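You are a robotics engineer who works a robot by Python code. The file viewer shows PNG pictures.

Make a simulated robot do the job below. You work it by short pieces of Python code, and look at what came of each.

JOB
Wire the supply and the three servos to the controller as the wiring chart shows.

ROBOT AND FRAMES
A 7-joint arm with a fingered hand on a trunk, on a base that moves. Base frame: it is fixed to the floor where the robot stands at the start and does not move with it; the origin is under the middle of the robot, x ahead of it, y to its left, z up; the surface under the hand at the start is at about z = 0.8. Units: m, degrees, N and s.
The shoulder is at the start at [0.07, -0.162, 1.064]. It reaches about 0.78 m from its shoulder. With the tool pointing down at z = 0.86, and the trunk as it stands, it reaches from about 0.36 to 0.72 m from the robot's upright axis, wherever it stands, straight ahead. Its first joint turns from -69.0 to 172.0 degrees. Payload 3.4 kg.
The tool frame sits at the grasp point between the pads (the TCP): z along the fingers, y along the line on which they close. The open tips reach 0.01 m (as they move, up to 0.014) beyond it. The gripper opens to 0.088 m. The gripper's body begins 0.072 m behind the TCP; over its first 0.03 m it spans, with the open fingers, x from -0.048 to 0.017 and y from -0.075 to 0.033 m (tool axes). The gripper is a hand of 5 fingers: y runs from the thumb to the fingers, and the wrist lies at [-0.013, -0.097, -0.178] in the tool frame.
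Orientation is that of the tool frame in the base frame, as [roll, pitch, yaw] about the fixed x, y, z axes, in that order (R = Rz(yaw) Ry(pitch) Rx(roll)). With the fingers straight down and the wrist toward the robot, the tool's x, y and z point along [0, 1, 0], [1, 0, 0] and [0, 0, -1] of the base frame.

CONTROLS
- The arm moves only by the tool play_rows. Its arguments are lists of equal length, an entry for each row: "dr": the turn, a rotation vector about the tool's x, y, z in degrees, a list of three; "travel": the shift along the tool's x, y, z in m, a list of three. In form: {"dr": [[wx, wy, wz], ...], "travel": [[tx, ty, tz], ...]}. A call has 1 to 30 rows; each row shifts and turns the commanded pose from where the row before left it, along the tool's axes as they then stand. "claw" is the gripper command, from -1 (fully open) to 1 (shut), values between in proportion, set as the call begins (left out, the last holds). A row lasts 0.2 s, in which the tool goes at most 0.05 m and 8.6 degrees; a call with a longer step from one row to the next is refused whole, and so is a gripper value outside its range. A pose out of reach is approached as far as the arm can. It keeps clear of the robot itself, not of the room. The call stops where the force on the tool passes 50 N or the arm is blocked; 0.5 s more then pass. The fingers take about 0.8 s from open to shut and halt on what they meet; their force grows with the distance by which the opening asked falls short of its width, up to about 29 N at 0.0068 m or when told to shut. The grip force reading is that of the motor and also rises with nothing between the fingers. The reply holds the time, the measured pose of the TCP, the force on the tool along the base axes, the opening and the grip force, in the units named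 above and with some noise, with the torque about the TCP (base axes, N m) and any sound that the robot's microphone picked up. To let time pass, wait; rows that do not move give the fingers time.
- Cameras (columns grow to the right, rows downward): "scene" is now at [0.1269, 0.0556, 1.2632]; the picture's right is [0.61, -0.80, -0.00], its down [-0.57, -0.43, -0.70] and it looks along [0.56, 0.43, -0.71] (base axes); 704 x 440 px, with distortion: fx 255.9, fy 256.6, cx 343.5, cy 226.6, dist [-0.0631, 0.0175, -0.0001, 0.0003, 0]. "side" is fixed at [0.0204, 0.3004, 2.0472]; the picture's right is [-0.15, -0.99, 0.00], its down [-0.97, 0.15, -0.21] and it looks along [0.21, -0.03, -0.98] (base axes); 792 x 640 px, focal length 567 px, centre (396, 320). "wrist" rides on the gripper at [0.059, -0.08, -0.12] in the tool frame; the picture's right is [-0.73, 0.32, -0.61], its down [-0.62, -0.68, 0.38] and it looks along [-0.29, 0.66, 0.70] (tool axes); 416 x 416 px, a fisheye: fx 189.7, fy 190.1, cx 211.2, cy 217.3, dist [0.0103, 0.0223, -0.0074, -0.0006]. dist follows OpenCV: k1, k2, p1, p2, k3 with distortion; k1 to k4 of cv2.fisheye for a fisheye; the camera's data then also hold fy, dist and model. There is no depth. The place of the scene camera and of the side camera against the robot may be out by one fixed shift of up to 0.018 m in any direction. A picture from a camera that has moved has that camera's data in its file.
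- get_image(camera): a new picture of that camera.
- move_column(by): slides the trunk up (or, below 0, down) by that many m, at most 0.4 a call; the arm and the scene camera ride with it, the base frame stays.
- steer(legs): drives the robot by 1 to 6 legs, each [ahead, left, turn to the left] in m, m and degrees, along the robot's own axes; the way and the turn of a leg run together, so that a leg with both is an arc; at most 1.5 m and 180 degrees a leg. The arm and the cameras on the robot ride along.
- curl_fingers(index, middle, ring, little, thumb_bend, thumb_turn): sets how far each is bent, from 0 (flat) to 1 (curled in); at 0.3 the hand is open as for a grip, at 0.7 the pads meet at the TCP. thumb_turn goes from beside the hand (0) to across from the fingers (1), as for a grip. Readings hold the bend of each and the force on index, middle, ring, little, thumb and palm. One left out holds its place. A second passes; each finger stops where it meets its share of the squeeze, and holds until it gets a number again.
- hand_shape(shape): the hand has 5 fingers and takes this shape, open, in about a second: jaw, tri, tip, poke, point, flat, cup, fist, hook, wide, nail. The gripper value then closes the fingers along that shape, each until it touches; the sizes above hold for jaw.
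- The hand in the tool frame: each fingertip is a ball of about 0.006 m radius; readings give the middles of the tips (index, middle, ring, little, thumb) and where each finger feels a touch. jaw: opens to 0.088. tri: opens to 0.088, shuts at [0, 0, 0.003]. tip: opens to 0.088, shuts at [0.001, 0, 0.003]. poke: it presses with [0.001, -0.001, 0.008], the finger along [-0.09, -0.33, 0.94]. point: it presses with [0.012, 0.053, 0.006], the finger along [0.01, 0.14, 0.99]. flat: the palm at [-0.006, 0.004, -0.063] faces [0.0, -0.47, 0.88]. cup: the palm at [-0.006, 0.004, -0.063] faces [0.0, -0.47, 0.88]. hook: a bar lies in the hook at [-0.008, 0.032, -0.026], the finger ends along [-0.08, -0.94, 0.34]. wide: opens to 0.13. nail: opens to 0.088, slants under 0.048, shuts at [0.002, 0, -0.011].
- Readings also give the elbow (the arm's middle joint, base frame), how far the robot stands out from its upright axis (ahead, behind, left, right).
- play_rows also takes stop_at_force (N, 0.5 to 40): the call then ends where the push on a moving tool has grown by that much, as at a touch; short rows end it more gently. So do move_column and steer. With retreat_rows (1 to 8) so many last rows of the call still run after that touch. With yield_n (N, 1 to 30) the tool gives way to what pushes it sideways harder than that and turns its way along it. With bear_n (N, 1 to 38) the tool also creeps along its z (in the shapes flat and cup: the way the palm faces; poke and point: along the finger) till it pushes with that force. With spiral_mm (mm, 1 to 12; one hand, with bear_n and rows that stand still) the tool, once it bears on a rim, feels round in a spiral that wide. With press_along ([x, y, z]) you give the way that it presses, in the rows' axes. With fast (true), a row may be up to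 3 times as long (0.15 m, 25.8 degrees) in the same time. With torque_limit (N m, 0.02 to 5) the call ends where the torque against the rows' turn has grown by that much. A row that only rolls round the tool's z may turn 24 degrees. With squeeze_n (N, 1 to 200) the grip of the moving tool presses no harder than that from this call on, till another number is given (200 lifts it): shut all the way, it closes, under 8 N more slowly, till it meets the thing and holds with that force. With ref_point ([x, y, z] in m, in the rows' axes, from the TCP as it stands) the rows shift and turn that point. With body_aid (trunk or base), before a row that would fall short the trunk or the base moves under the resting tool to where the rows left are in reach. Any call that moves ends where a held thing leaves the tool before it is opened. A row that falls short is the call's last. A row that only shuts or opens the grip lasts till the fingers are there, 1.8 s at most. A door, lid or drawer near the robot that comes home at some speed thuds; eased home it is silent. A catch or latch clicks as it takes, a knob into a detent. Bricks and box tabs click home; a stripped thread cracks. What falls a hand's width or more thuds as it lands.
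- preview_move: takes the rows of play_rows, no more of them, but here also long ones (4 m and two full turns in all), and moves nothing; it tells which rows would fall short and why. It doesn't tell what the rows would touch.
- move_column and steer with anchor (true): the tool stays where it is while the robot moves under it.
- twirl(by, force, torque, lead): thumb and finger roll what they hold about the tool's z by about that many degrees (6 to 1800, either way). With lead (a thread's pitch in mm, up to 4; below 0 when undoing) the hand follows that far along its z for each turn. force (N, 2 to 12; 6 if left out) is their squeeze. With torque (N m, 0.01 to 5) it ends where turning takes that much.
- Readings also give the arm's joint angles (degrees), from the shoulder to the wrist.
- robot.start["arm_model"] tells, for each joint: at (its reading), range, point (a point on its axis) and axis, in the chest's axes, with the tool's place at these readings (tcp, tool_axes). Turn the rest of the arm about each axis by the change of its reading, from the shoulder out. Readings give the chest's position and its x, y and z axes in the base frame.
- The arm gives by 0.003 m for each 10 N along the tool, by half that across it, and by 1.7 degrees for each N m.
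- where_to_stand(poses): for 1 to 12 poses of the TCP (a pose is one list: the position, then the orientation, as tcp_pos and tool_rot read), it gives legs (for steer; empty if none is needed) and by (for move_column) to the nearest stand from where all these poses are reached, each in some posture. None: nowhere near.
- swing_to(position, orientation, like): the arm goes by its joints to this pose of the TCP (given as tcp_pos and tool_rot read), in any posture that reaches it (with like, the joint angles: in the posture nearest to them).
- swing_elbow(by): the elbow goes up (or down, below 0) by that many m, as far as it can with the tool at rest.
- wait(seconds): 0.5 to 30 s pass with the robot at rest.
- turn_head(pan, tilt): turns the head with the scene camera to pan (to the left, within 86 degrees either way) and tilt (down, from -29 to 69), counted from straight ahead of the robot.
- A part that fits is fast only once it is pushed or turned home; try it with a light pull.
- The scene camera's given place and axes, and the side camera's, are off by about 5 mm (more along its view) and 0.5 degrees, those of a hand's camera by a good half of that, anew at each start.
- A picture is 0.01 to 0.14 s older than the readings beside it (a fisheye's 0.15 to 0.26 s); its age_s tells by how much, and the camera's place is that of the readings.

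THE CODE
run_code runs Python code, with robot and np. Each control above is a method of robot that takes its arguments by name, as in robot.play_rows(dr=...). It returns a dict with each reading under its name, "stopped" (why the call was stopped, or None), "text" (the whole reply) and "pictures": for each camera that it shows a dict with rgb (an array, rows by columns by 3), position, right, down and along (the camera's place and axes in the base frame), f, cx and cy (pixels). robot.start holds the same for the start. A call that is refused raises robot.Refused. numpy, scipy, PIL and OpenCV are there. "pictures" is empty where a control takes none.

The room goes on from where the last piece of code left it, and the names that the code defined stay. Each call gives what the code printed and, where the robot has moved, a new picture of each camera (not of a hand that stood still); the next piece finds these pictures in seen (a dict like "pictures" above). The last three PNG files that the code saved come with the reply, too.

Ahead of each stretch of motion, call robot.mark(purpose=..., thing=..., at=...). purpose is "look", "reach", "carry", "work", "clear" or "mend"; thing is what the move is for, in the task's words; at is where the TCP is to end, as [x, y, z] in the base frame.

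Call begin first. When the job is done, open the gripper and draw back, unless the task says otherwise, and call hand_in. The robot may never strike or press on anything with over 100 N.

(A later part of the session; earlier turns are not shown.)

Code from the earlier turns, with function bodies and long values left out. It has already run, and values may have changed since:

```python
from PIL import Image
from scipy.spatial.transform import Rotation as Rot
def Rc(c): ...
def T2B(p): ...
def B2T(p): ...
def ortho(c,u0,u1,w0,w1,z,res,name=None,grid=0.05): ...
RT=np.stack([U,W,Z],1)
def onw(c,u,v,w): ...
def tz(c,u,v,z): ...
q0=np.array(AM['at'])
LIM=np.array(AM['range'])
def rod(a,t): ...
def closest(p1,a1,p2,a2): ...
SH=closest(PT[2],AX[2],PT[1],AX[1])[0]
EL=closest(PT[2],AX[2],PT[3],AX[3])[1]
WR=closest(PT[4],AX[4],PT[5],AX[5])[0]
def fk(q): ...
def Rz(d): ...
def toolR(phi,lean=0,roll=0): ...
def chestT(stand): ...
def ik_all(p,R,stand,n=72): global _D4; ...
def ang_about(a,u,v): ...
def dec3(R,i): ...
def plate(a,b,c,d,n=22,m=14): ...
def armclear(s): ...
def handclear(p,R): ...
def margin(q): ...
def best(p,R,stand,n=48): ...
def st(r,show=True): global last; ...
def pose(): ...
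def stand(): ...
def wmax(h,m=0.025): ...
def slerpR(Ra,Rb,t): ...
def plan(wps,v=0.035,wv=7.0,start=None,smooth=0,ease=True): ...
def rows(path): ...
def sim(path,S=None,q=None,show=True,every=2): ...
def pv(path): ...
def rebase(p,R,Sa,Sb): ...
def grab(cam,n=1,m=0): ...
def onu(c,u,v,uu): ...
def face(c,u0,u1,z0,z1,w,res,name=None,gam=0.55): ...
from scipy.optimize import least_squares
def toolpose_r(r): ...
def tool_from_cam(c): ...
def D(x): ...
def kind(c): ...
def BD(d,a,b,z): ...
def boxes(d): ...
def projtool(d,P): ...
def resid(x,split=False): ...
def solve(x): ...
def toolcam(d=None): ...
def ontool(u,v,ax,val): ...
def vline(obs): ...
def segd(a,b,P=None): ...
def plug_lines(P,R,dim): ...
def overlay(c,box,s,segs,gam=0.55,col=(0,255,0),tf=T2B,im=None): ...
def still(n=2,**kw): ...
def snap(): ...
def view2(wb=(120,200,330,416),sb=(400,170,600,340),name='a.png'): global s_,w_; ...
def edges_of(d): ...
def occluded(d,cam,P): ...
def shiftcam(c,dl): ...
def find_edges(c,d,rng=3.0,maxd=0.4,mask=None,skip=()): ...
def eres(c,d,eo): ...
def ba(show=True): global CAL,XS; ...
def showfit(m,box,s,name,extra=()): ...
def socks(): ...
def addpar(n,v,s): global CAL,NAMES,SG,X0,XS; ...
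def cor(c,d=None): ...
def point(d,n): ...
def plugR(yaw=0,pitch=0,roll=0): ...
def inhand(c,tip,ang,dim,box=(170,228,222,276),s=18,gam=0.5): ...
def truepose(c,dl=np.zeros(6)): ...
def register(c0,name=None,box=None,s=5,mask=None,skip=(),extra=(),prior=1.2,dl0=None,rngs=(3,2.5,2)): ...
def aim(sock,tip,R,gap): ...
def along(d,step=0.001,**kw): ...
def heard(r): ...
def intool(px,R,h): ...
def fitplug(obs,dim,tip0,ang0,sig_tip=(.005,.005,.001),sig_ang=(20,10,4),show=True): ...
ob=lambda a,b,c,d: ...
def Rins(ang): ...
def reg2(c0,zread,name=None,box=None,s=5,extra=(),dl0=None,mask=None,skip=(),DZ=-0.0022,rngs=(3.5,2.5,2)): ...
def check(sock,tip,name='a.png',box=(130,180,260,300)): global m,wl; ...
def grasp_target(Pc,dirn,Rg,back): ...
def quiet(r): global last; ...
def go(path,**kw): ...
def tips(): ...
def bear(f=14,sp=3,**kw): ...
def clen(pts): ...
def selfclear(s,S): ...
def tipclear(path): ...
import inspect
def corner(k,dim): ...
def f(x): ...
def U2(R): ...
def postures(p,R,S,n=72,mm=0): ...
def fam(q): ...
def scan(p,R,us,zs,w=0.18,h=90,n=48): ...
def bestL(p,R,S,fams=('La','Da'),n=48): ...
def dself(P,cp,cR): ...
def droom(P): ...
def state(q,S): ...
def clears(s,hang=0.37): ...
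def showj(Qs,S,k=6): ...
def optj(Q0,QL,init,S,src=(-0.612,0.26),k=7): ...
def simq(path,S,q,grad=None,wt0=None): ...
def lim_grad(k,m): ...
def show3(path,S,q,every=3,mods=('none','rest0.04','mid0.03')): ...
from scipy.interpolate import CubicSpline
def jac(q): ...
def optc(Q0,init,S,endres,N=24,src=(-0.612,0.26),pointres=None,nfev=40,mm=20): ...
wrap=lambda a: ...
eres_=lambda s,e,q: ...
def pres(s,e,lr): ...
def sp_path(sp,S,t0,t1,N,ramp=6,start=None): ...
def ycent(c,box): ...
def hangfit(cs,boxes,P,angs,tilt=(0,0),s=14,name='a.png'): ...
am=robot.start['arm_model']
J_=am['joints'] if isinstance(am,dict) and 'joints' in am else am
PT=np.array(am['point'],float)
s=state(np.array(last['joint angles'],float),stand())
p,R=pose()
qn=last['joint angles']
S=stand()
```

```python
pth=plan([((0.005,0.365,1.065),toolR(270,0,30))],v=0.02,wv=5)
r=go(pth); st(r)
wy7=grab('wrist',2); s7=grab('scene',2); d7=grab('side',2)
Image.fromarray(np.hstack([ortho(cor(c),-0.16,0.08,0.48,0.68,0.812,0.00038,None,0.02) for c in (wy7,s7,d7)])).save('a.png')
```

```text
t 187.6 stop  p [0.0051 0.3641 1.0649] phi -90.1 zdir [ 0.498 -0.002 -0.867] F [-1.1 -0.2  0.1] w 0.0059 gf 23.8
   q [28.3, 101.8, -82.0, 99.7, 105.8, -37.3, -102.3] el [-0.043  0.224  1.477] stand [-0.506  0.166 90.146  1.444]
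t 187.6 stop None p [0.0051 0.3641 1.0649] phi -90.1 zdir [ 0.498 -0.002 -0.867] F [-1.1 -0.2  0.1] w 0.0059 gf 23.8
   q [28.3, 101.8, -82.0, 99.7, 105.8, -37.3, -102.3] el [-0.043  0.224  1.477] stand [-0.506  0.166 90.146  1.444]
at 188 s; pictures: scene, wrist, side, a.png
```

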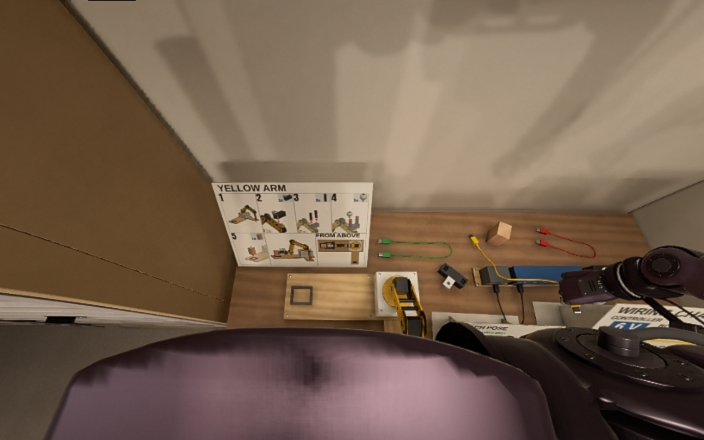

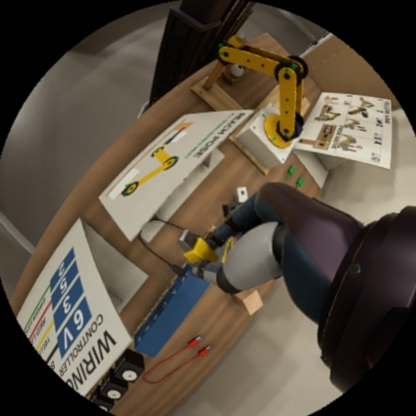

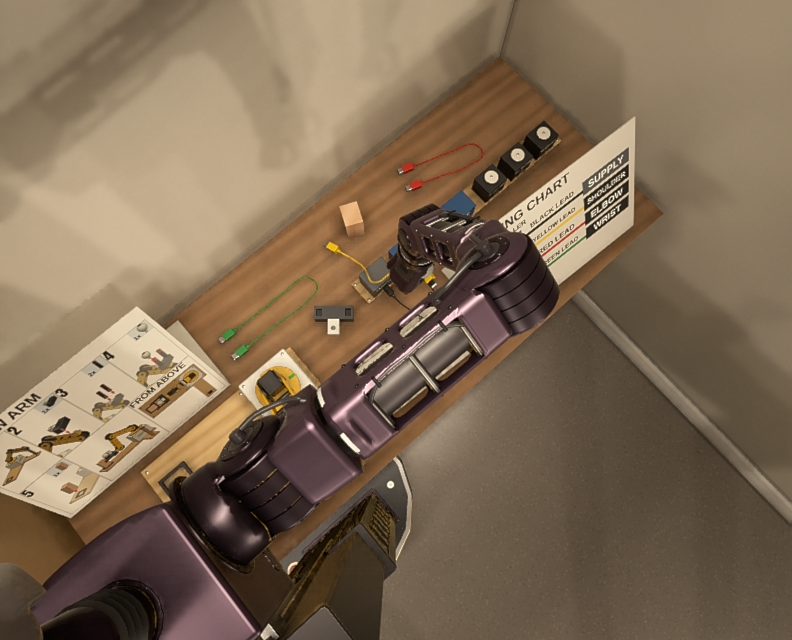

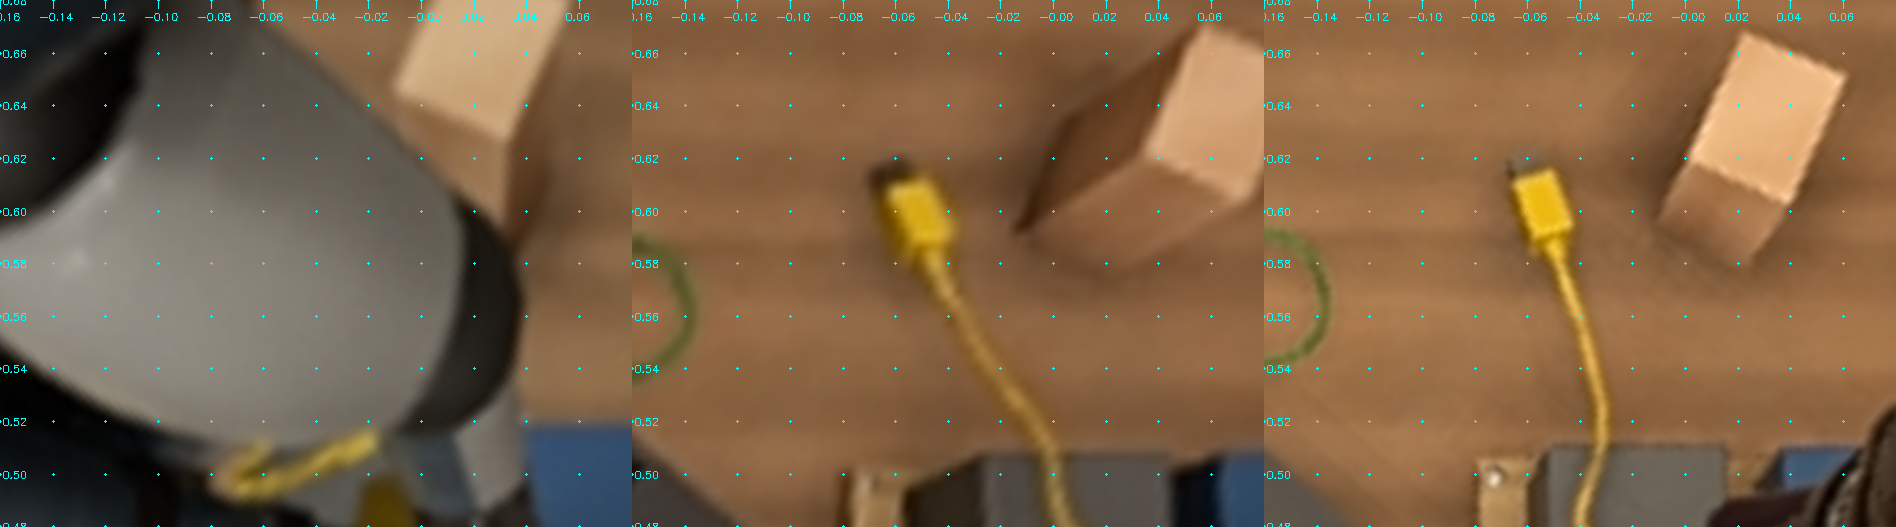

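```python
p,R=pose(); qn=last['joint angles']; S=stand()
pth=plan([((0.01,0.45,1.03),toolR(225,0,15)),((0.04,0.48,1.02),toolR(160,0,0)),((0.10,0.46,1.02),toolR(92))],v=0.03,wv=8,smooth=10)
print(len(pth)); e=show3(pth,S,qn,every=3); pv(pth)
S2=(S[0],S[1],S[2],1.33); p2,R2=rebase(*pth[-1],S,S2)
pth2=plan([((0.145,0.415,0.89),toolR(90.5)),((0.156,0.412,0.834),toolR(90.5))],v=0.02,wv=8,smooth=5,start=(p2,R2))
for q in e:
    o=simq(pth2,S2,q,lambda q:0.04*(q-q0)); print([round(armclear(state(x[0],S2)),3) for x in o],o[-1][0].round())
print([round(handclear(*x),3) for x in pth2]); print(tipclear(pth2))
```

```text
25
none min room 0.018 self 0.220 lead 0.085 0.107 at [23  0 22 18] margin 0 at 11 err 0.079 end [  71.   79. -147.   68.  164.   14.   13.] [-0.05  0.3   1.4 ]
rest0.04 min room 0.057 self 0.214 lead 0.075 0.107 at [21 23 23 15] margin 0 at 11 err 0.063 end [-66. 121. -27.  84. 164.  13.  41.] [-0.08  0.38  1.48]
     0 [0.01 0.37 1.06] [  31.  100.  -83.   97.  109.  -38. -103.] [-0.04  0.23  1.47] [0.075 0.219 0.086 0.109]
     3 [0.01 0.41 1.04] [ 37.  93. -86.  83. 126. -40. -97.] [-0.04  0.25  1.44] [0.089 0.226 0.121 0.109]
     6 [0.01 0.45 1.03] [ 37.  88. -87.  73. 142. -36. -91.] [-0.04  0.26  1.41] [0.098 0.23  0.141 0.109]
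     9 [0.02 0.46 1.03] [ 34.  89. -88.  76. 158. -21. -85.] [-0.04  0.26  1.42] [0.086 0.229 0.134 0.108]
     12 [0.03 0.47 1.02] [-52.  87.  -3.  80. 164.  -5. -73.] [-0.04  0.24  1.41] [0.079 0.225 0.13  0.108]
     15 [0.05 0.48 1.02] [-61.  92.  -0.  85. 163.  13. -47.] [-0.04  0.26  1.42] [0.078 0.23  0.119 0.107]
     18 [0.07 0.47 1.02] [-66. 108. -13.  87. 164.  24.  -7.] [-0.05  0.33  1.46] [0.066 0.224 0.099 0.108]
     21 [0.09 0.46 1.02] [-66. 117. -24.  86. 164.  19.  26.] [-0.07  0.37  1.47] [0.057 0.217 0.081 0.108]
mid0.03 min room 0.010 self 0.220 lead 0.077 0.107 at [23  0 23 19] margin 0 at 16 err 0.081 end [  65.   82. -138.   72.  164.   18.    8.] [-0.04  0.28  1.4 ]
would fall short: row 16, 17, 18, 19, 20, 21, 22, 23, 24 (row 16: joint 5 at its end (1 is at the shoulder); short by 0.003 m and 3.0 degrees; another posture of the arm reaches the last pose; with body_aid the robot looks for a place from which the rows are in reach)
fingertips at the last pose, as now bent (base frame): [[0.449, 0.154, 1.016], [0.437, 0.16, 1.07], [0.425, 0.153, 1.075], [0.415, 0.149, 1.079], [0.437, 0.172, 1.018]]
[np.float64(-0.0), np.float64(-0.013), np.float64(-0.024), np.float64(-0.032), np.float64(-0.028), np.float64(0.02), np.float64(0.023), np.float64(0.024)] [  54.   67. -140.   50.   57.  -18.  135.]
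[np.float64(0.054), np.float64(0.039), np.float64(0.026), np.float64(0.014), np.float64(0.006), np.float64(0.005), np.float64(0.009), np.float64(0.012)] [-66.  96. -14.  75. 164.  16.  14.]
[np.float64(0.004), np.float64(-0.012), np.float64(-0.024), np.float64(-0.032), np.float64(-0.028), np.float64(0.02), np.float64(0.023), np.float64(0.024)] [  54.   67. -140.   50.   57.  -18.  135.]
[np.float64(0.064), np.float64(0.057), np.float64(0.044), np.float64(0.031), np.float64(0.018), np.float64(0.018), np.float64(0.021), np.float64(0.017), np.float64(0.014)]
[0.091 0.083 0.066 0.049 0.032 0.022 0.016 0.011 0.008]
at 188 s; pictures: scene, wrist, side
```

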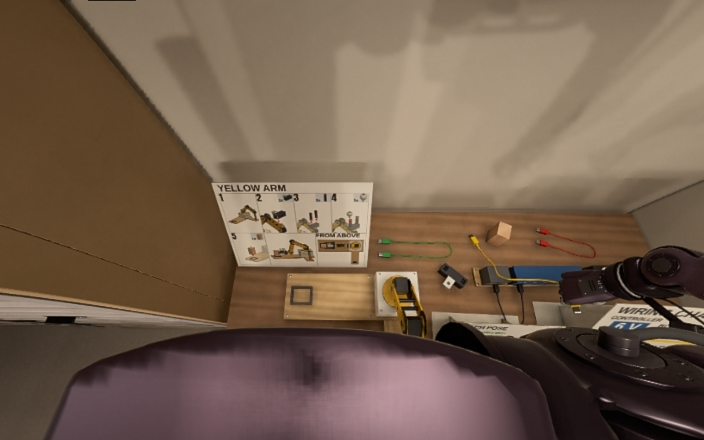

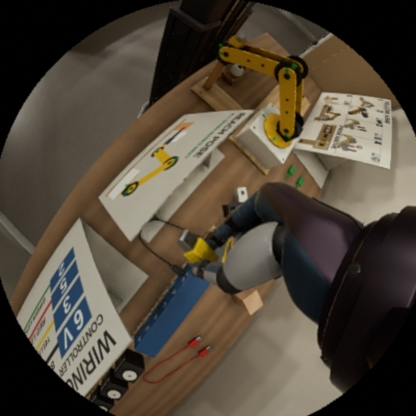

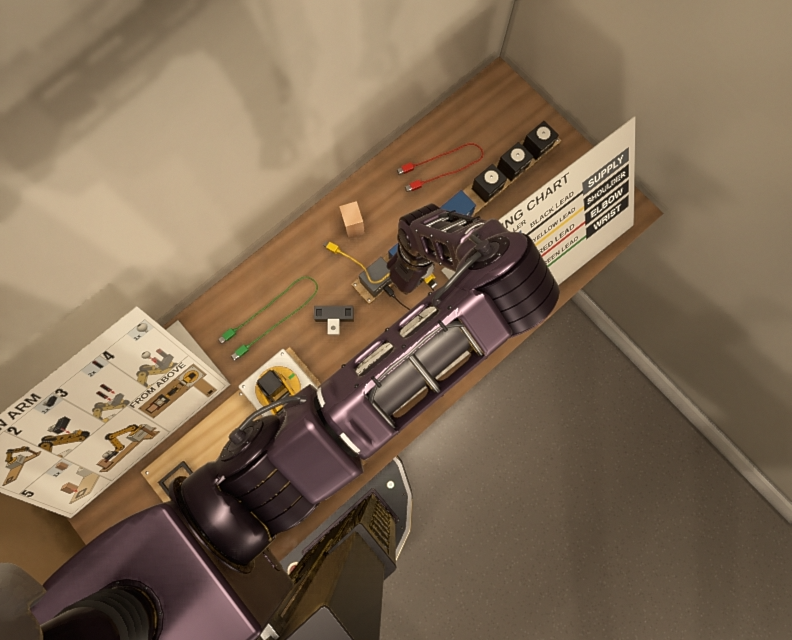

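```python
Y2R=np.array([-0.051,0.588,0.807])
def pres2(s,e,lr):
    rear=s['p']-0.03*s['R'][:,0]
    return [max(0,np.linalg.norm(rear-Y2R)-0.315)*25,max(0,0.97-s['p'][2])*10]
def eres2(s,e,q): return list((s['p']-[0.115,0.45,1.02])*[15,25,40])+list(np.degrees(Rot.from_matrix(s['R']@toolR(92).T).as_rotvec())/10)+[max(0,q[5]+25)/10]
Qn=np.array(last['joint angles'],float); S=stand()
Qe=np.array([20,80,-70,70,50,-30,115.])
sp2=optc(Qn,[Qn+(Qe-Qn)*t for t in (1/3,2/3,1)],S,eres2,pointres=pres2,nfev=25,N=18)
for t in np.linspace(0,1,10):
    q=sp2(t); s=state(q,S); c=clears(s); print(q.round(),'p',s['p'].round(2),'el',s['el'].round(2),'d %.3f'%np.linalg.norm(s['p']-0.03*s['R'][:,0]-Y2R),'room %.3f'%c[0],s['R'][:,2].round(2))
pth=sp_path(sp2,S,0,1,26,2,start=pose()); e=show3(pth,S,Qn,every=0); pv(pth)
```

```text
cost 0.36
[  28.  102.  -82.  100.  106.  -37. -102.] p [0.   0.36 1.07] el [-0.04  0.22  1.48] d 0.329 room 0.076 [ 0.5  -0.   -0.86]
[ 28.  97. -80.  97. 102. -35. -80.] p [-0.    0.39  1.05] el [-0.04  0.24  1.46] d 0.305 room 0.073 [ 0.49 -0.15 -0.86]
[ 28.  94. -78.  94.  97. -34. -57.] p [-0.01  0.41  1.04] el [-0.04  0.25  1.44] d 0.285 room 0.079 [ 0.42 -0.27 -0.87]
[ 29.  90. -77.  91.  91. -34. -34.] p [-0.01  0.43  1.03] el [-0.04  0.26  1.42] d 0.272 room 0.092 [ 0.31 -0.38 -0.87]
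[ 30.  88. -76.  88.  84. -35.  -9.] p [-0.01  0.44  1.02] el [-0.04  0.26  1.41] d 0.268 room 0.107 [ 0.19 -0.45 -0.87]
[ 31.  86. -75.  85.  76. -38.  15.] p [0.01 0.46 1.02] el [-0.04  0.27  1.41] d 0.272 room 0.110 [ 0.07 -0.48 -0.88]
[ 31.  85. -75.  82.  67. -41.  40.] p [0.03 0.46 1.02] el [-0.04  0.27  1.4 ] d 0.281 room 0.098 [-0.02 -0.44 -0.9 ]
[ 30.  84. -74.  79.  60. -43.  64.] p [0.06 0.47 1.02] el [-0.04  0.27  1.4 ] d 0.291 room 0.082 [-0.08 -0.34 -0.94]
[ 29.  83. -74.  76.  52. -45.  88.] p [0.09 0.46 1.02] el [-0.04  0.28  1.39] d 0.302 room 0.067 [-0.08 -0.19 -0.98]
[ 27.  82. -73.  73.  46. -47. 112.] p [0.12 0.46 1.02] el [-0.05  0.28  1.39] d 0.316 room 0.054 [-0.01 -0.02 -1.  ]
largest step 0.88 of the limit
none min room 0.054 self 0.219 lead 0.081 0.108 at [25  0  0 25] margin 34 at 25 err 0.000 end [ 27.  82. -73.  73.  46. -47. 112.] [-0.05  0.28  1.39]
rest0.04 min room 0.054 self 0.218 lead 0.081 0.108 at [25  0  0 25] margin 35 at 25 err 0.000 end [ 34.  82. -82.  73.  46. -46. 113.] [-0.05  0.28  1.39]
mid0.03 min room 0.054 self 0.219 lead 0.081 0.108 at [25  0  0 25] margin 32 at 25 err 0.000 end [ 13.  81. -56.  73.  44. -49. 110.] [-0.05  0.27  1.38]
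every row is in reach
fingertips at the last pose, as now bent (base frame): [[0.46, 0.138, 1.016], [0.449, 0.144, 1.07], [0.437, 0.137, 1.075], [0.427, 0.133, 1.08], [0.448, 0.156, 1.018]]
at 188 s; pictures: scene, wrist, side
```

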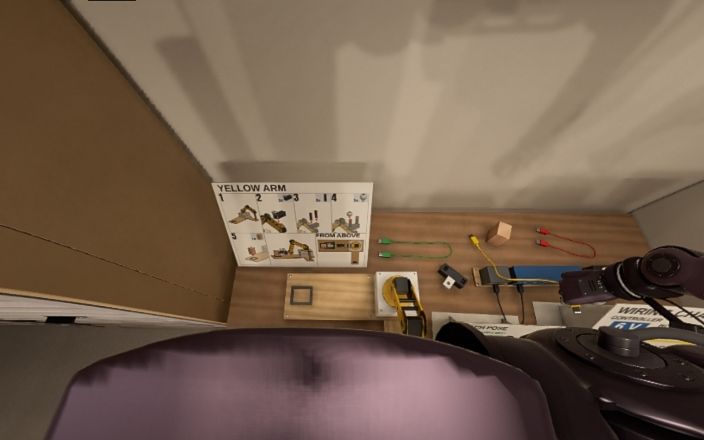

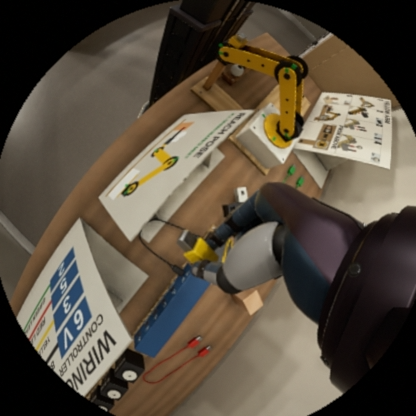

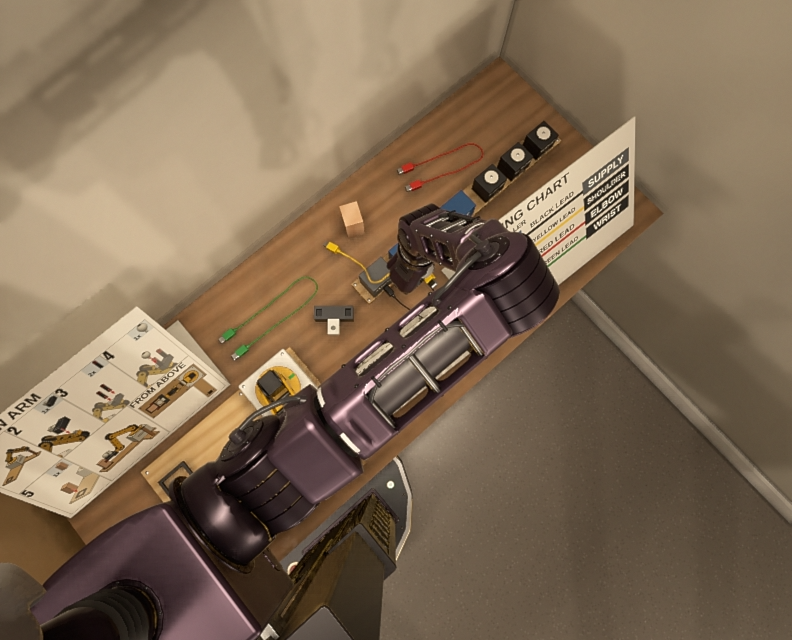

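```python
def eres3(s,e,q): return list((s['p']-[0.115,0.45,1.02])*[15,25,40])+list(np.degrees(Rot.from_matrix(s['R']@toolR(90).T).as_rotvec())/10)+[max(0,25-q[5])/10]
init=[[28,95,-78,95,95,0,-105],[28,92,-76,90,30,25,-100],[28,86,-74,82,-55,35,-85],[27,82,-73,73,-134,47,-68]]
sp3=optc(Qn,init,S,eres3,pointres=pres2,nfev=30,N=20)
for t in np.linspace(0,1,13):
    q=sp3(t); s=state(q,S); c=clears(s); print(q.round(),'p',s['p'].round(2),'wr',s['wr'].round(2),'d %.3f'%np.linalg.norm(s['p']-0.03*s['R'][:,0]-Y2R),'room %.3f'%c[0],'x',s['R'][:,0].round(2),'z',s['R'][:,2].round(2))
pth=sp_path(sp3,S,0,1,30,2,start=pose()); e=show3(pth,S,Qn,every=3); pv(pth)
```

```text
cost 0.50
[  28.  102.  -82.  100.  106.  -37. -102.] p [0.   0.36 1.07] wr [-0.    0.38  1.27] d 0.329 room 0.076 x [-0. -1.  0.] z [ 0.5  -0.   -0.86]
[  27.   99.  -87.   98.  100.  -20. -107.] p [0.03 0.39 1.04] wr [-0.    0.36  1.24] d 0.303 room 0.061 x [ 0.14 -0.97 -0.18] z [ 0.58  0.23 -0.78]
[  25.   97.  -90.   95.   91.   -4. -111.] p [0.04 0.41 1.03] wr [0.   0.34 1.22] d 0.290 room 0.061 x [ 0.34 -0.88 -0.32] z [ 0.59  0.47 -0.66]
[  23.   95.  -91.   91.   77.    7. -112.] p [0.05 0.44 1.03] wr [0.01 0.33 1.2 ] d 0.283 room 0.066 x [ 0.58 -0.72 -0.38] z [ 0.52  0.68 -0.51]
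[  21.   93.  -89.   86.   57.   13. -110.] p [0.05 0.46 1.04] wr [0.03 0.34 1.2 ] d 0.281 room 0.059 x [ 0.81 -0.49 -0.32] z [ 0.35  0.85 -0.4 ]
[  19.   92.  -84.   80.   32.   16. -106.] p [0.06 0.48 1.05] wr [0.05 0.35 1.2 ] d 0.279 room 0.060 x [ 0.97 -0.19 -0.16] z [ 0.12  0.93 -0.35]
[  19.   91.  -80.   75.    4.   18. -101.] p [0.06 0.5  1.06] wr [0.06 0.37 1.21] d 0.278 room 0.064 x [0.99 0.13 0.03] z [-0.11  0.92 -0.38]
[ 22.  89. -77.  72. -23.  22. -95.] p [0.06 0.51 1.06] wr [0.07 0.39 1.22] d 0.276 room 0.079 x [0.88 0.43 0.19] z [-0.31  0.83 -0.46]
[ 27.  88. -75.  70. -50.  26. -90.] p [0.06 0.52 1.06] wr [0.07 0.42 1.24] d 0.275 room 0.090 x [0.7  0.66 0.28] z [-0.42  0.69 -0.58]
[ 31.  86. -75.  69. -74.  31. -84.] p [0.07 0.52 1.05] wr [0.06 0.44 1.24] d 0.275 room 0.092 x [0.48 0.82 0.3 ] z [-0.43  0.52 -0.74]
[ 33.  85. -76.  70. -95.  36. -78.] p [0.08 0.5  1.04] wr [0.05 0.45 1.23] d 0.281 room 0.080 x [0.29 0.93 0.23] z [-0.35  0.33 -0.88]
[  33.   83.  -77.   71. -114.   42.  -72.] p [0.1  0.48 1.03] wr [0.04 0.45 1.22] d 0.295 room 0.064 x [0.13 0.98 0.11] z [-0.21  0.14 -0.97]
[  33.   82.  -80.   72. -133.   47.  -67.] p [0.12 0.46 1.02] wr [0.03 0.45 1.2 ] d 0.315 room 0.054 x [ 0.    1.   -0.01] z [-0.01 -0.01 -1.  ]
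largest step 0.90 of the limit
none min room 0.054 self 0.210 lead 0.082 0.103 at [29  7  0 10] margin 0 at 8 err 0.017 end [  57.   81. -109.   72. -130.   44.  -63.] [-0.05  0.29  1.4 ]
rest0.04 min room 0.054 self 0.210 lead 0.082 0.103 at [29  7  0 10] margin 0 at 7 err 0.017 end [  71.   80. -127.   72. -129.   42.  -60.] [-0.05  0.3   1.4 ]
     0 [0.01 0.37 1.06] [  30.  101.  -84.   99.  106.  -35. -104.] [-0.04  0.22  1.47] [0.072 0.218 0.082 0.109]
     3 [0.03 0.4  1.03] [  32.   98.  -94.   96.   97.  -12. -112.] [-0.04  0.23  1.46] [0.059 0.221 0.108 0.107]
     6 [0.05 0.43 1.03] [  87.  100. -144.   91.  114.   -5. -156.] [-0.04  0.2   1.42] [0.065 0.211 0.129 0.105]
     9 [0.05 0.46 1.04] [  91.   99. -147.   91.   99.   -1. -162.] [-0.04  0.2   1.42] [0.068 0.212 0.15  0.104]
     12 [0.06 0.48 1.05] [  77.   93. -139.   79.   16.   16.  -97.] [-0.04  0.24  1.42] [0.059 0.223 0.153 0.104]
     15 [0.06 0.5  1.06] [  73.   90. -131.   74.   -4.   19.  -99.] [-0.04  0.25  1.42] [0.066 0.227 0.157 0.105]
     18 [0.06 0.52 1.06] [  71.   88. -125.   70.  -29.   23.  -97.] [-0.04  0.26  1.42] [0.084 0.23  0.161 0.106]
     21 [0.06 0.52 1.06] [  73.   86. -122.   69.  -60.   26.  -89.] [-0.04  0.27  1.42] [0.092 0.229 0.152 0.108]
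     24 [0.08 0.5  1.04] [  74.   84. -124.   70.  -91.   32.  -77.] [-0.04  0.29  1.41] [0.079 0.228 0.124 0.109]
     27 [0.11 0.47 1.02] [  72.   81. -127.   71. -119.   39.  -64.] [-0.05  0.3   1.41] [0.058 0.226 0.095 0.108]
mid0.03 min room 0.054 self 0.210 lead 0.082 0.103 at [29  7  0 10] margin 0 at 8 err 0.012 end [  41.   82.  -89.   72. -132.   46.  -65.] [-0.05  0.28  1.39]
every row is in reach
fingertips at the last pose, as now bent (base frame): [[0.461, 0.137, 1.016], [0.45, 0.143, 1.07], [0.437, 0.137, 1.075], [0.428, 0.133, 1.08], [0.449, 0.156, 1.018]]
at 188 s; pictures: scene, wrist, side
```

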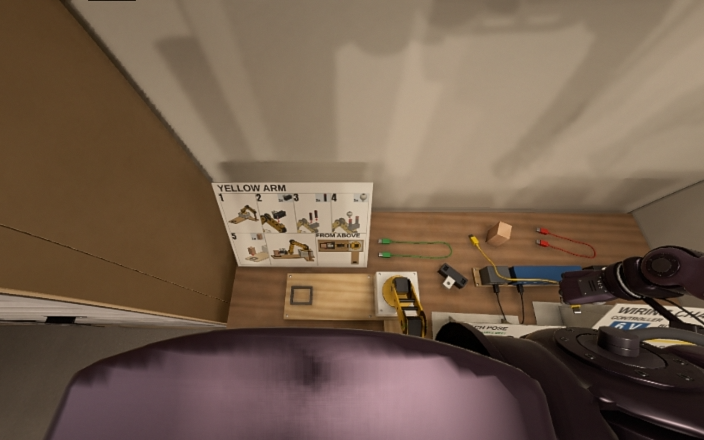

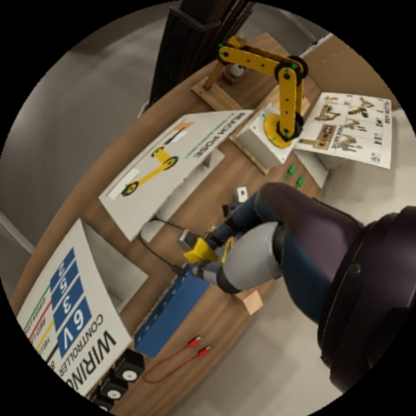

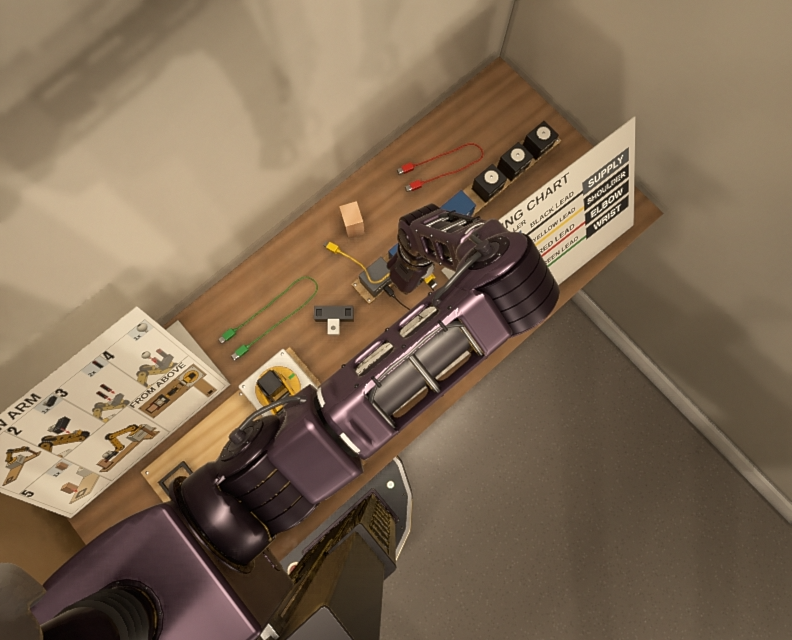

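```python
def showl(Qa,Qb,S,k=8,ref=None):
    for t in np.arange(0,k+1)/k:
        q=Qa+(Qb-Qa)*t; s=state(q,S); c=clears(s); print(q.round(),'p',s['p'].round(3),'el',s['el'].round(2),'room %.3f self %.3f'%c[:2],'' if ref is None else 'd %.3f'%np.linalg.norm(s['p']-0.03*s['R'][:,0]-ref),'x',s['R'][:,0].round(2))
    print()
showl(Qn,sp3(1),S,8,Y2R)
showl(Qn,sp3(0.5),S,6,Y2R)
def fres(x):
    r=list((x-sp3(0.55))/60)
    for t in np.arange(1,9)/8:
        s=state(Qn+(x-Qn)*t,S); c=clears(s); r+=[max(0,0.06-c[0])*40,max(0,np.linalg.norm(s['p']-0.03*s['R'][:,0]-Y2R)-0.325)*40]
    return np.r_[r,(x[5]-28)/5,(s['p']-[0.05,0.5,1.05])*15]
Qm=least_squares(fres,sp3(0.55),x_scale=10).x; showl(Qn,Qm,S,6,Y2R)
```

```text
[  28.  102.  -82.  100.  106.  -37. -102.] p [0.004 0.364 1.067] el [-0.04  0.22  1.48] room 0.076 self 0.218 d 0.329 x [-0. -1.  0.]
[ 29.  99. -82.  96.  76. -27. -98.] p [0.069 0.422 1.071] el [-0.04  0.23  1.47] room 0.041 self 0.221 d 0.321 x [ 0.35 -0.93 -0.12]
[ 29.  97. -81.  93.  46. -16. -93.] p [0.09  0.489 1.09 ] el [-0.04  0.24  1.45] room 0.090 self 0.223 d 0.320 x [ 0.7  -0.7  -0.14]
[ 30.  94. -81.  89.  16.  -6. -89.] p [0.069 0.542 1.103] el [-0.04  0.24  1.44] room 0.125 self 0.226 d 0.313 x [ 0.94 -0.33 -0.04]
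[ 30.  92. -81.  86. -13.   5. -84.] p [0.028 0.563 1.096] el [-0.04  0.25  1.43] room 0.128 self 0.228 d 0.291 x [0.99 0.1  0.1 ]
[ 31.  89. -81.  83. -43.  16. -80.] p [-0.003  0.549  1.067] el [-0.04  0.26  1.42] room 0.121 self 0.230 d 0.261 x [0.83 0.51 0.21]
[ 32.  87. -80.  79. -73.  26. -76.] p [0.002 0.514 1.031] el [-0.04  0.26  1.41] room 0.104 self 0.229 d 0.241 x [0.55 0.8  0.23]
[  32.   84.  -80.   76. -103.   37.  -71.] p [0.048 0.477 1.009] el [-0.04  0.27  1.4 ] room 0.066 self 0.228 d 0.259 x [0.24 0.96 0.14]
[  33.   82.  -80.   72. -133.   47.  -67.] p [0.12  0.461 1.02 ] el [-0.05  0.28  1.39] room 0.054 self 0.225 d 0.315 x [ 0.    1.   -0.01]

[  28.  102.  -82.  100.  106.  -37. -102.] p [0.004 0.364 1.067] el [-0.04  0.22  1.48] room 0.076 self 0.218 d 0.329 x [-0. -1.  0.]
[  27.  100.  -82.   96.   89.  -28. -102.] p [0.059 0.396 1.063] el [-0.04  0.23  1.47] room 0.029 self 0.220 d 0.323 x [ 0.22 -0.97 -0.1 ]
[  25.   98.  -81.   91.   72.  -19. -102.] p [0.095 0.433 1.069] el [-0.04  0.23  1.46] room 0.044 self 0.222 d 0.324 x [ 0.46 -0.87 -0.14]
[  24.   96.  -81.   87.   55.   -9. -102.] p [0.11  0.468 1.077] el [-0.04  0.24  1.45] room 0.060 self 0.224 d 0.323 x [ 0.7  -0.7  -0.13]
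[  22.   94.  -81.   83.   38.   -0. -101.] p [0.105 0.494 1.079] el [-0.04  0.24  1.44] room 0.071 self 0.225 d 0.314 x [ 0.88 -0.46 -0.08]
[  21.   93.  -80.   79.   21.    9. -101.] p [0.086 0.506 1.073] el [-0.04  0.25  1.43] room 0.075 self 0.226 d 0.297 x [ 0.98 -0.17 -0.01]
[  19.   91.  -80.   75.    4.   18. -101.] p [0.061 0.498 1.056] el [-0.04  0.25  1.42] room 0.064 self 0.227 d 0.278 x [0.99 0.13 0.03]

[  28.  102.  -82.  100.  106.  -37. -102.] p [0.004 0.364 1.067] el [-0.04  0.22  1.48] room 0.076 self 0.218 d 0.329 x [-0. -1.  0.]
[  25.   99.  -78.   94.   86.  -26. -101.] p [0.065 0.415 1.065] el [-0.04  0.23  1.47] room 0.038 self 0.222 d 0.318 x [ 0.25 -0.96 -0.14]
[  21.   96.  -75.   89.   67.  -15. -100.] p [0.099 0.469 1.075] el [-0.04  0.24  1.45] room 0.074 self 0.225 d 0.319 x [ 0.52 -0.83 -0.2 ]
[ 18.  93. -71.  84.  48.  -5. -99.] p [0.104 0.515 1.085] el [-0.04  0.25  1.44] room 0.099 self 0.227 d 0.318 x [ 0.77 -0.61 -0.19]
[ 14.  90. -68.  78.  28.   6. -98.] p [0.088 0.543 1.086] el [-0.04  0.25  1.42] room 0.100 self 0.228 d 0.306 x [ 0.94 -0.32 -0.13]
[ 10.  88. -64.  73.   9.  17. -97.] p [0.061 0.548 1.072] el [-0.04  0.26  1.41] room 0.089 self 0.228 d 0.282 x [ 1.   -0.01 -0.05]
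[  7.  85. -61.  68. -11.  28. -96.] p [0.034 0.525 1.044] el [-0.04  0.26  1.39] room 0.069 self 0.228 d 0.255 x [ 0.96  0.29 -0.02]
at 188 s; pictures: none, as the robot has not moved
```

```python
def swing(p,R,like):
    r=robot.swing_to(position=T2B(np.array(p,float)).tolist(),orientation=Rot.from_matrix(RT@R).as_euler('xyz',degrees=True).tolist(),like=[float(x) for x in like]); st(r)
    if heard(r): print(heard(r))
    return r
r=swing((0.118,0.466,1.02),toolR(90),sp3(1)); tips(); print(r['text'].split('\n')[-3:])
wy8=grab('wrist',4); wy8['st']=3; d8=grab('side',2)
Image.fromarray(np.hstack([ortho(cor(c),-0.16,0.2,0.36,0.68,0.812,0.0004,None,0.02) for c in (wy8,d8)])).save('a.png')
```

```text
Traceback (most recent call last):
  File "code123", line 5, in <module>
    r=swing((0.118,0.466,1.02),toolR(90),sp3(1)); tips(); print(r['text'].split('\n')[-3:])
  File "code123", line 2, in swing
    r=robot.swing_to(position=T2B(np.array(p,float)).tolist(),orientation=Rot.from_matrix(RT@R).as_euler('xyz',degrees=True).tolist(),like=[float(x) for x in like]); st(r)
Refused: it found no way there; nothing moved
at 188 s; pictures: scene, wrist, side
```

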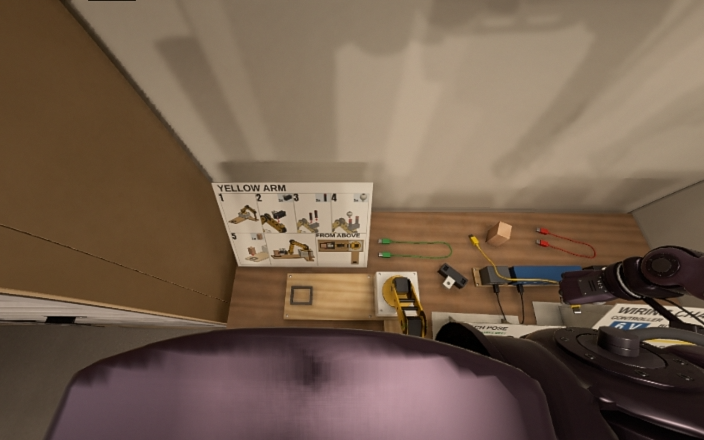

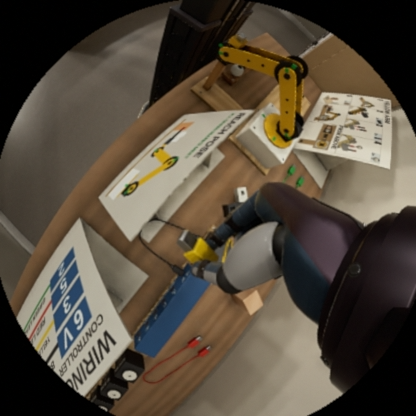

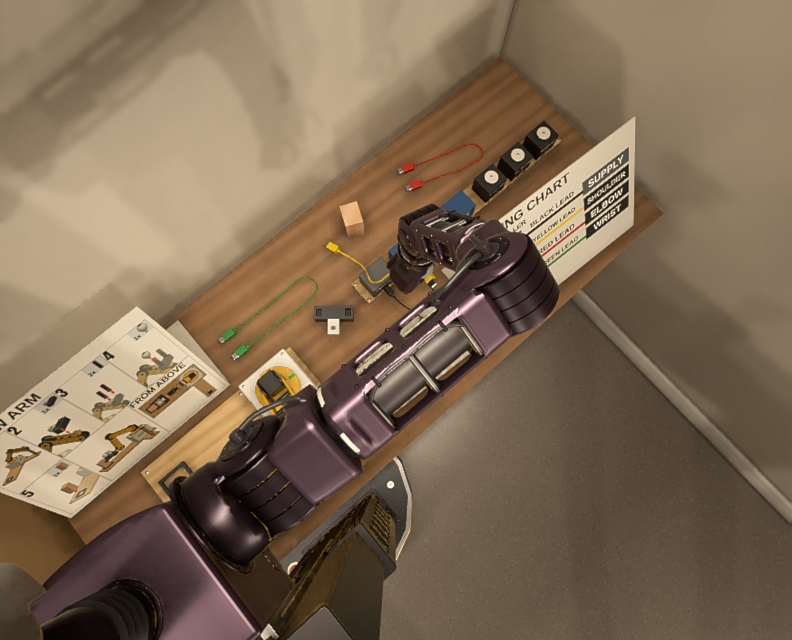

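```python
def nearest(p,R,S,like):
    sols=[s for s in ik_all(np.array(p,float),R,S,180) if margin(s['q'])>0]
    return min(sols,key=lambda s:np.sum((s['q']-like)**2))['q']
def okline(Qa,Qb,S,ref,cmin=0.035,dmax=0.335):
    ST=[state(Qa+(Qb-Qa)*t,S) for t in np.linspace(0,1,25)]
    c=min(clears(s)[0] for s in ST); d=max(np.linalg.norm(s['p']-0.03*s['R'][:,0]-ref) for s in ST); print('room %.3f d %.3f'%(c,d),end=' '); return c>cmin and d<dmax
done=False
for p_,R_,lk in [((0.06,0.52,1.05),toolR(85),sp3(1)),(state(Qm,S)['p'],state(Qm,S)['R'],Qm)]:
    Qb=nearest(p_,R_,S,lk); print(Qb.round(),end=' ')
    if okline(Qn,Qb,S,Y2R):
        try: r=swing(p_,R_,Qb); done=True; break
        except robot.Refused as ex: print('refused',ex)
    print()
print(done)
```

```text
[  39.   78.  -74.   81. -135.   68.  -61.] room 0.053 d 0.329 refused it found no way there; nothing moved

[  4.  85. -57.  68. -12.  28. -95.] room 0.039 d 0.329 refused it found no way there; nothing moved

False
at 188 s; pictures: scene, wrist, side
```

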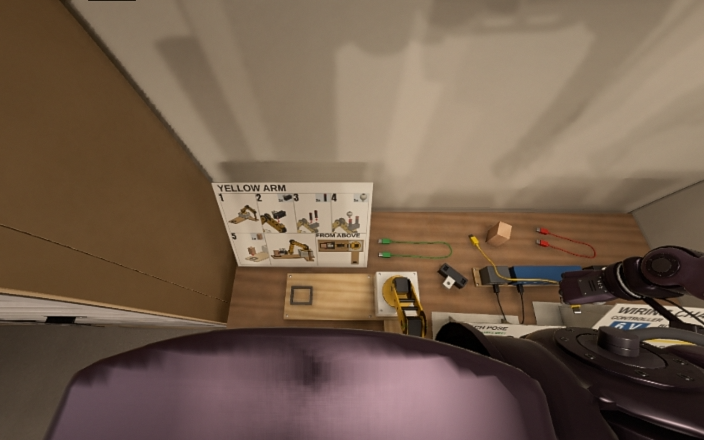

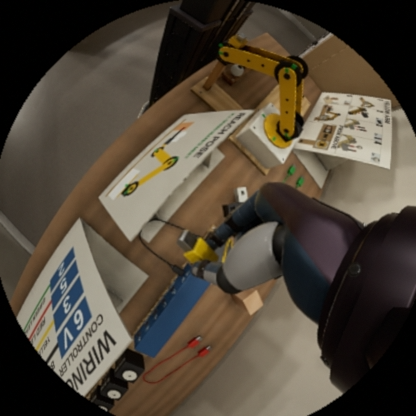

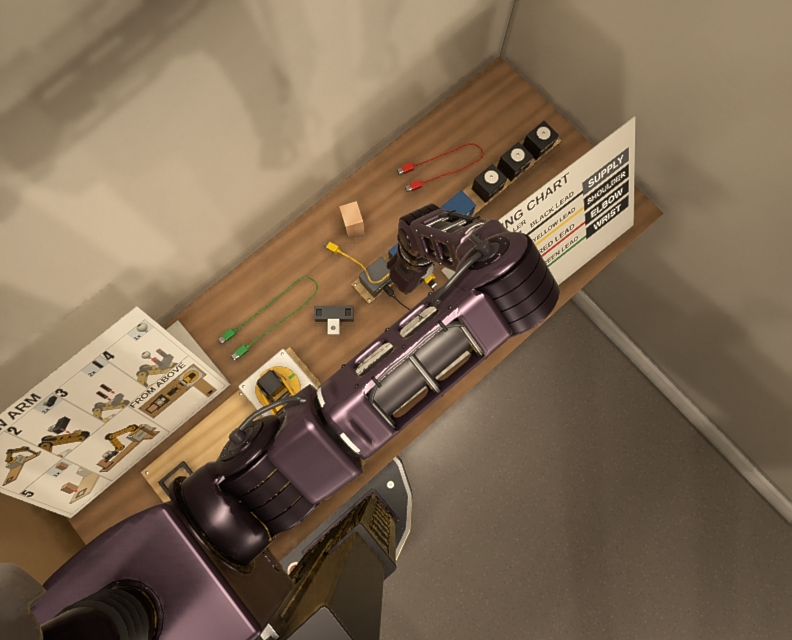

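```python
def optw(Q0,init,S,endres,pointres,N=24,nfev=30,mm=20,cl=0.06):
    K=len(init); ts=np.linspace(0,1,K+1); tt=np.linspace(0,1,N+1)
    def traj(x): return CubicSpline(ts,np.vstack([Q0,x.reshape(-1,7)]),bc_type='natural')(tt)
    def f(x):
        Q=traj(x); r=[]; P=[]
        for a,q in zip(Q[:-1],Q[1:]):
            s=state(q,S); room,slf,lr,la,e=clears(s); P.append(s['p']); mq=(a+q)/2; d=q-a
            nv=np.linalg.svd(jac(mq))[2][-1]; sg=np.exp(-(mq[5]/16)**2)
            r+=list(d/70)+[(1-sg)*abs(nv@d)/8,sg*d[4]/4,sg*d[6]/6]+list(np.maximum(0,mm-np.minimum(q-LIM[:,0],LIM[:,1]-q))/15)
            r+=[max(0,cl-room)*30,max(0,0.05-slf)*30]+pointres(s,e,lr)
        P=np.array(P); r+=list(np.diff(P,2,axis=0).ravel()*8)+list(np.diff(P,axis=0).ravel()*2)
        return np.r_[r,endres(s,e,q)]
    s=least_squares(f,np.ravel(init),x_scale=20,max_nfev=nfev); print('cost %.2f'%s.cost)
    return CubicSpline(ts,np.vstack([Q0,s.x.reshape(-1,7)]),bc_type='natural')
init=[[26,97,-85,95,95,-5,-105],[24,93,-85,88,80,25,-105],[22,91,-80,80,15,30,-98],[27,88,-75,72,-60,33,-85],[33,82,-80,72,-133,47,-67]]
sp3=optw(Qn,init,S,eres3,pres2)
for t in np.linspace(0,1,13):
    q=sp3(t); s=state(q,S); c=clears(s); print(q.round(),'p',s['p'].round(2),'wr',s['wr'].round(2),'d %.3f'%np.linalg.norm(s['p']-0.03*s['R'][:,0]-Y2R),'room %.3f'%c[0],'x',s['R'][:,0].round(2))
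pth0=sp_path(sp3,S,0,1,30,1)
rng=np.random.default_rng(0)
for i in range(6):
    dR=Rot.from_rotvec(np.radians(rng.normal(0,0.5,3))).as_matrix(); dp=rng.normal(0,0.0015,3)
    o=simq([(p+dp,dR@R) for p,R in pth0],S,Qn,lambda q:0.02*(q-q0)); Q=np.array([x[0] for x in o]); print('max step',abs(np.diff(Q,axis=0)).max(0).round(),'end',Q[-1].round(),'err %.3f'%max(x[1] for x in o))
pv(pth0)
```

```text
cost 0.53
[  28.  102.  -82.  100.  106.  -37. -102.] p [0.   0.36 1.07] wr [-0.    0.38  1.27] d 0.329 room 0.076 x [-0. -1.  0.]
[ 28.  98. -80. 100.  88. -35. -99.] p [0.02 0.4  1.06] wr [-0.02  0.4   1.26] d 0.302 room 0.072 x [ 0.24 -0.97 -0.06]
[ 28.  96. -79. 100.  74. -27. -97.] p [0.01 0.45 1.05] wr [-0.03  0.4   1.24] d 0.278 room 0.097 x [ 0.41 -0.9  -0.17]
[ 27.  94. -82. 100.  70.  -9. -97.] p [-0.01  0.48  1.05] wr [-0.03  0.39  1.23] d 0.266 room 0.100 x [ 0.46 -0.79 -0.4 ]
[ 25.  94. -87.  97.  70.  14. -96.] p [-0.02  0.5   1.06] wr [-0.02  0.36  1.21] d 0.281 room 0.081 x [ 0.42 -0.64 -0.64]
[ 24.  94. -89.  93.  63.  32. -95.] p [-0.02  0.52  1.09] wr [-0.    0.35  1.2 ] d 0.309 room 0.064 x [ 0.48 -0.42 -0.77]
[ 24.  93. -87.  86.  40.  37. -91.] p [-0.02  0.53  1.1 ] wr [0.02 0.36 1.21] d 0.315 room 0.065 x [ 0.69 -0.2  -0.7 ]
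[ 25.  91. -82.  80.  10.  37. -86.] p [-0.03  0.53  1.09] wr [0.04 0.39 1.22] d 0.301 room 0.102 x [ 0.88  0.07 -0.47]
[ 29.  89. -78.  76. -23.  37. -81.] p [-0.01  0.53  1.08] wr [0.05 0.42 1.23] d 0.286 room 0.117 x [ 0.9   0.38 -0.19]
[ 34.  88. -76.  74. -54.  39. -77.] p [0.01 0.53 1.07] wr [0.05 0.45 1.25] d 0.275 room 0.121 x [0.76 0.65 0.05]
[ 36.  86. -77.  73. -83.  42. -73.] p [0.04 0.51 1.05] wr [0.04 0.46 1.25] d 0.272 room 0.097 x [0.52 0.84 0.16]
[  36.   84.  -79.   73. -108.   45.  -69.] p [0.08 0.49 1.03] wr [0.04 0.46 1.23] d 0.286 room 0.069 x [0.26 0.96 0.12]
[  35.   82.  -83.   73. -133.   47.  -66.] p [0.12 0.46 1.02] wr [0.02 0.45 1.2 ] d 0.315 room 0.054 x [ 0.    1.   -0.01]
largest step 1.00 of the limit
max step [ 7.  2.  3.  3. 10. 12.  2.] end [  38.   82.  -86.   73. -133.   47.  -65.] err 0.000
max step [13.  2. 15.  3. 10. 12.  3.] end [  49.   82. -100.   73. -131.   45.  -63.] err 0.000
max step [ 8.  2. 11.  3. 10. 12.  2.] end [  47.   81.  -96.   72. -131.   48.  -65.] err 0.000
max step [ 4.  2.  5.  3. 17. 12. 18.] end [  42.   82.  -91.   72. -131.   46.  -66.] err 0.000
max step [27.  2. 28.  3. 10. 12.  4.] end [  58.   82. -110.   73. -131.   44.  -61.] err 0.000
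max step [10.  2.  6.  3. 10. 13.  3.] end [  37.   81.  -85.   72. -132.   48.  -66.] err 0.000
every row is in reach
fingertips at the last pose, as now bent (base frame): [[0.46, 0.137, 1.014], [0.449, 0.143, 1.068], [0.437, 0.137, 1.073], [0.427, 0.133, 1.077], [0.449, 0.156, 1.016]]
at 188 s; pictures: scene, wrist, side
```

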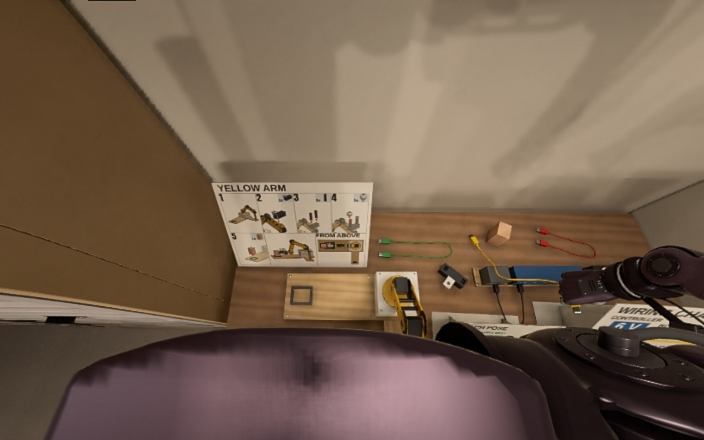

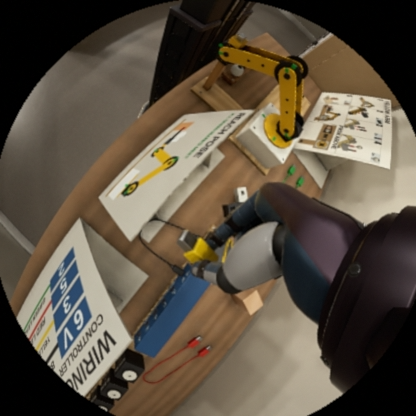

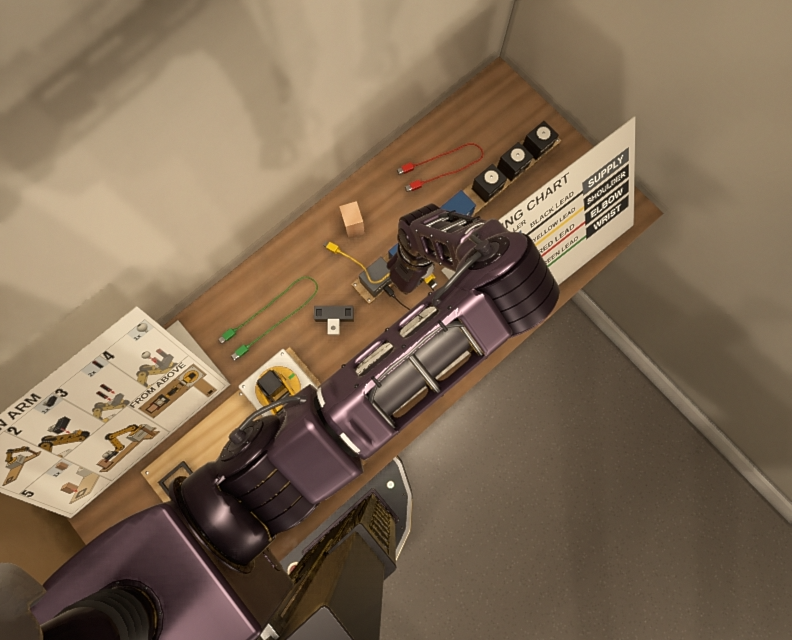

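```python
pa_=sp_path(sp3,S,0,0.55,17,1); r=go(pa_); st(r)
if not r['stopped'] and r['joint angles'][5]>15:
    pb_=sp_path(sp3,S,0.55,1,16,1,start=pose()); r=go(pb_); st(r); tips()
wy8=grab('wrist',4); wy8['st']=3; d8=grab('side',2)
Image.fromarray(np.hstack([ortho(cor(c),-0.16,0.2,0.36,0.68,0.812,0.0004,None,0.02) for c in (wy8,d8)])).save('a.png')
```

```text
largest step 0.82 of the limit
t 191.4 stop  p [-0.0248  0.5291  1.0887] phi -3.2 zdir [-0.091  0.975 -0.204] F [ 0.3 -0.2  0. ] w 0.0059 gf 24.0
   q [20.4, 91.5, -79.8, 81.8, 22.8, 37.3, -88.3] el [-0.04   0.249  1.429] stand [-0.506  0.166 90.146  1.444]
t 191.4 stop None p [-0.0248  0.5291  1.0887] phi -3.2 zdir [-0.091  0.975 -0.204] F [ 0.3 -0.2  0. ] w 0.0059 gf 24.0
   q [20.4, 91.5, -79.8, 81.8, 22.8, 37.3, -88.3] el [-0.04   0.249  1.429] stand [-0.506  0.166 90.146  1.444]
largest step 1.06 of the limit
Traceback (most recent call last):
  File "code126", line 3, in <module>
    pb_=sp_path(sp3,S,0.55,1,16,1,start=pose()); r=go(pb_); st(r); tips()
                                                   ~~^^^^^
  File "code69", line 7, in go
    r=robot.play_rows(dr=dr[i:i+30],travel=tr[i:i+30],**kw); quiet(r)
Refused: row 2 steps farther than a row can; nothing moved
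at 192 s; pictures: scene, wrist, side
```

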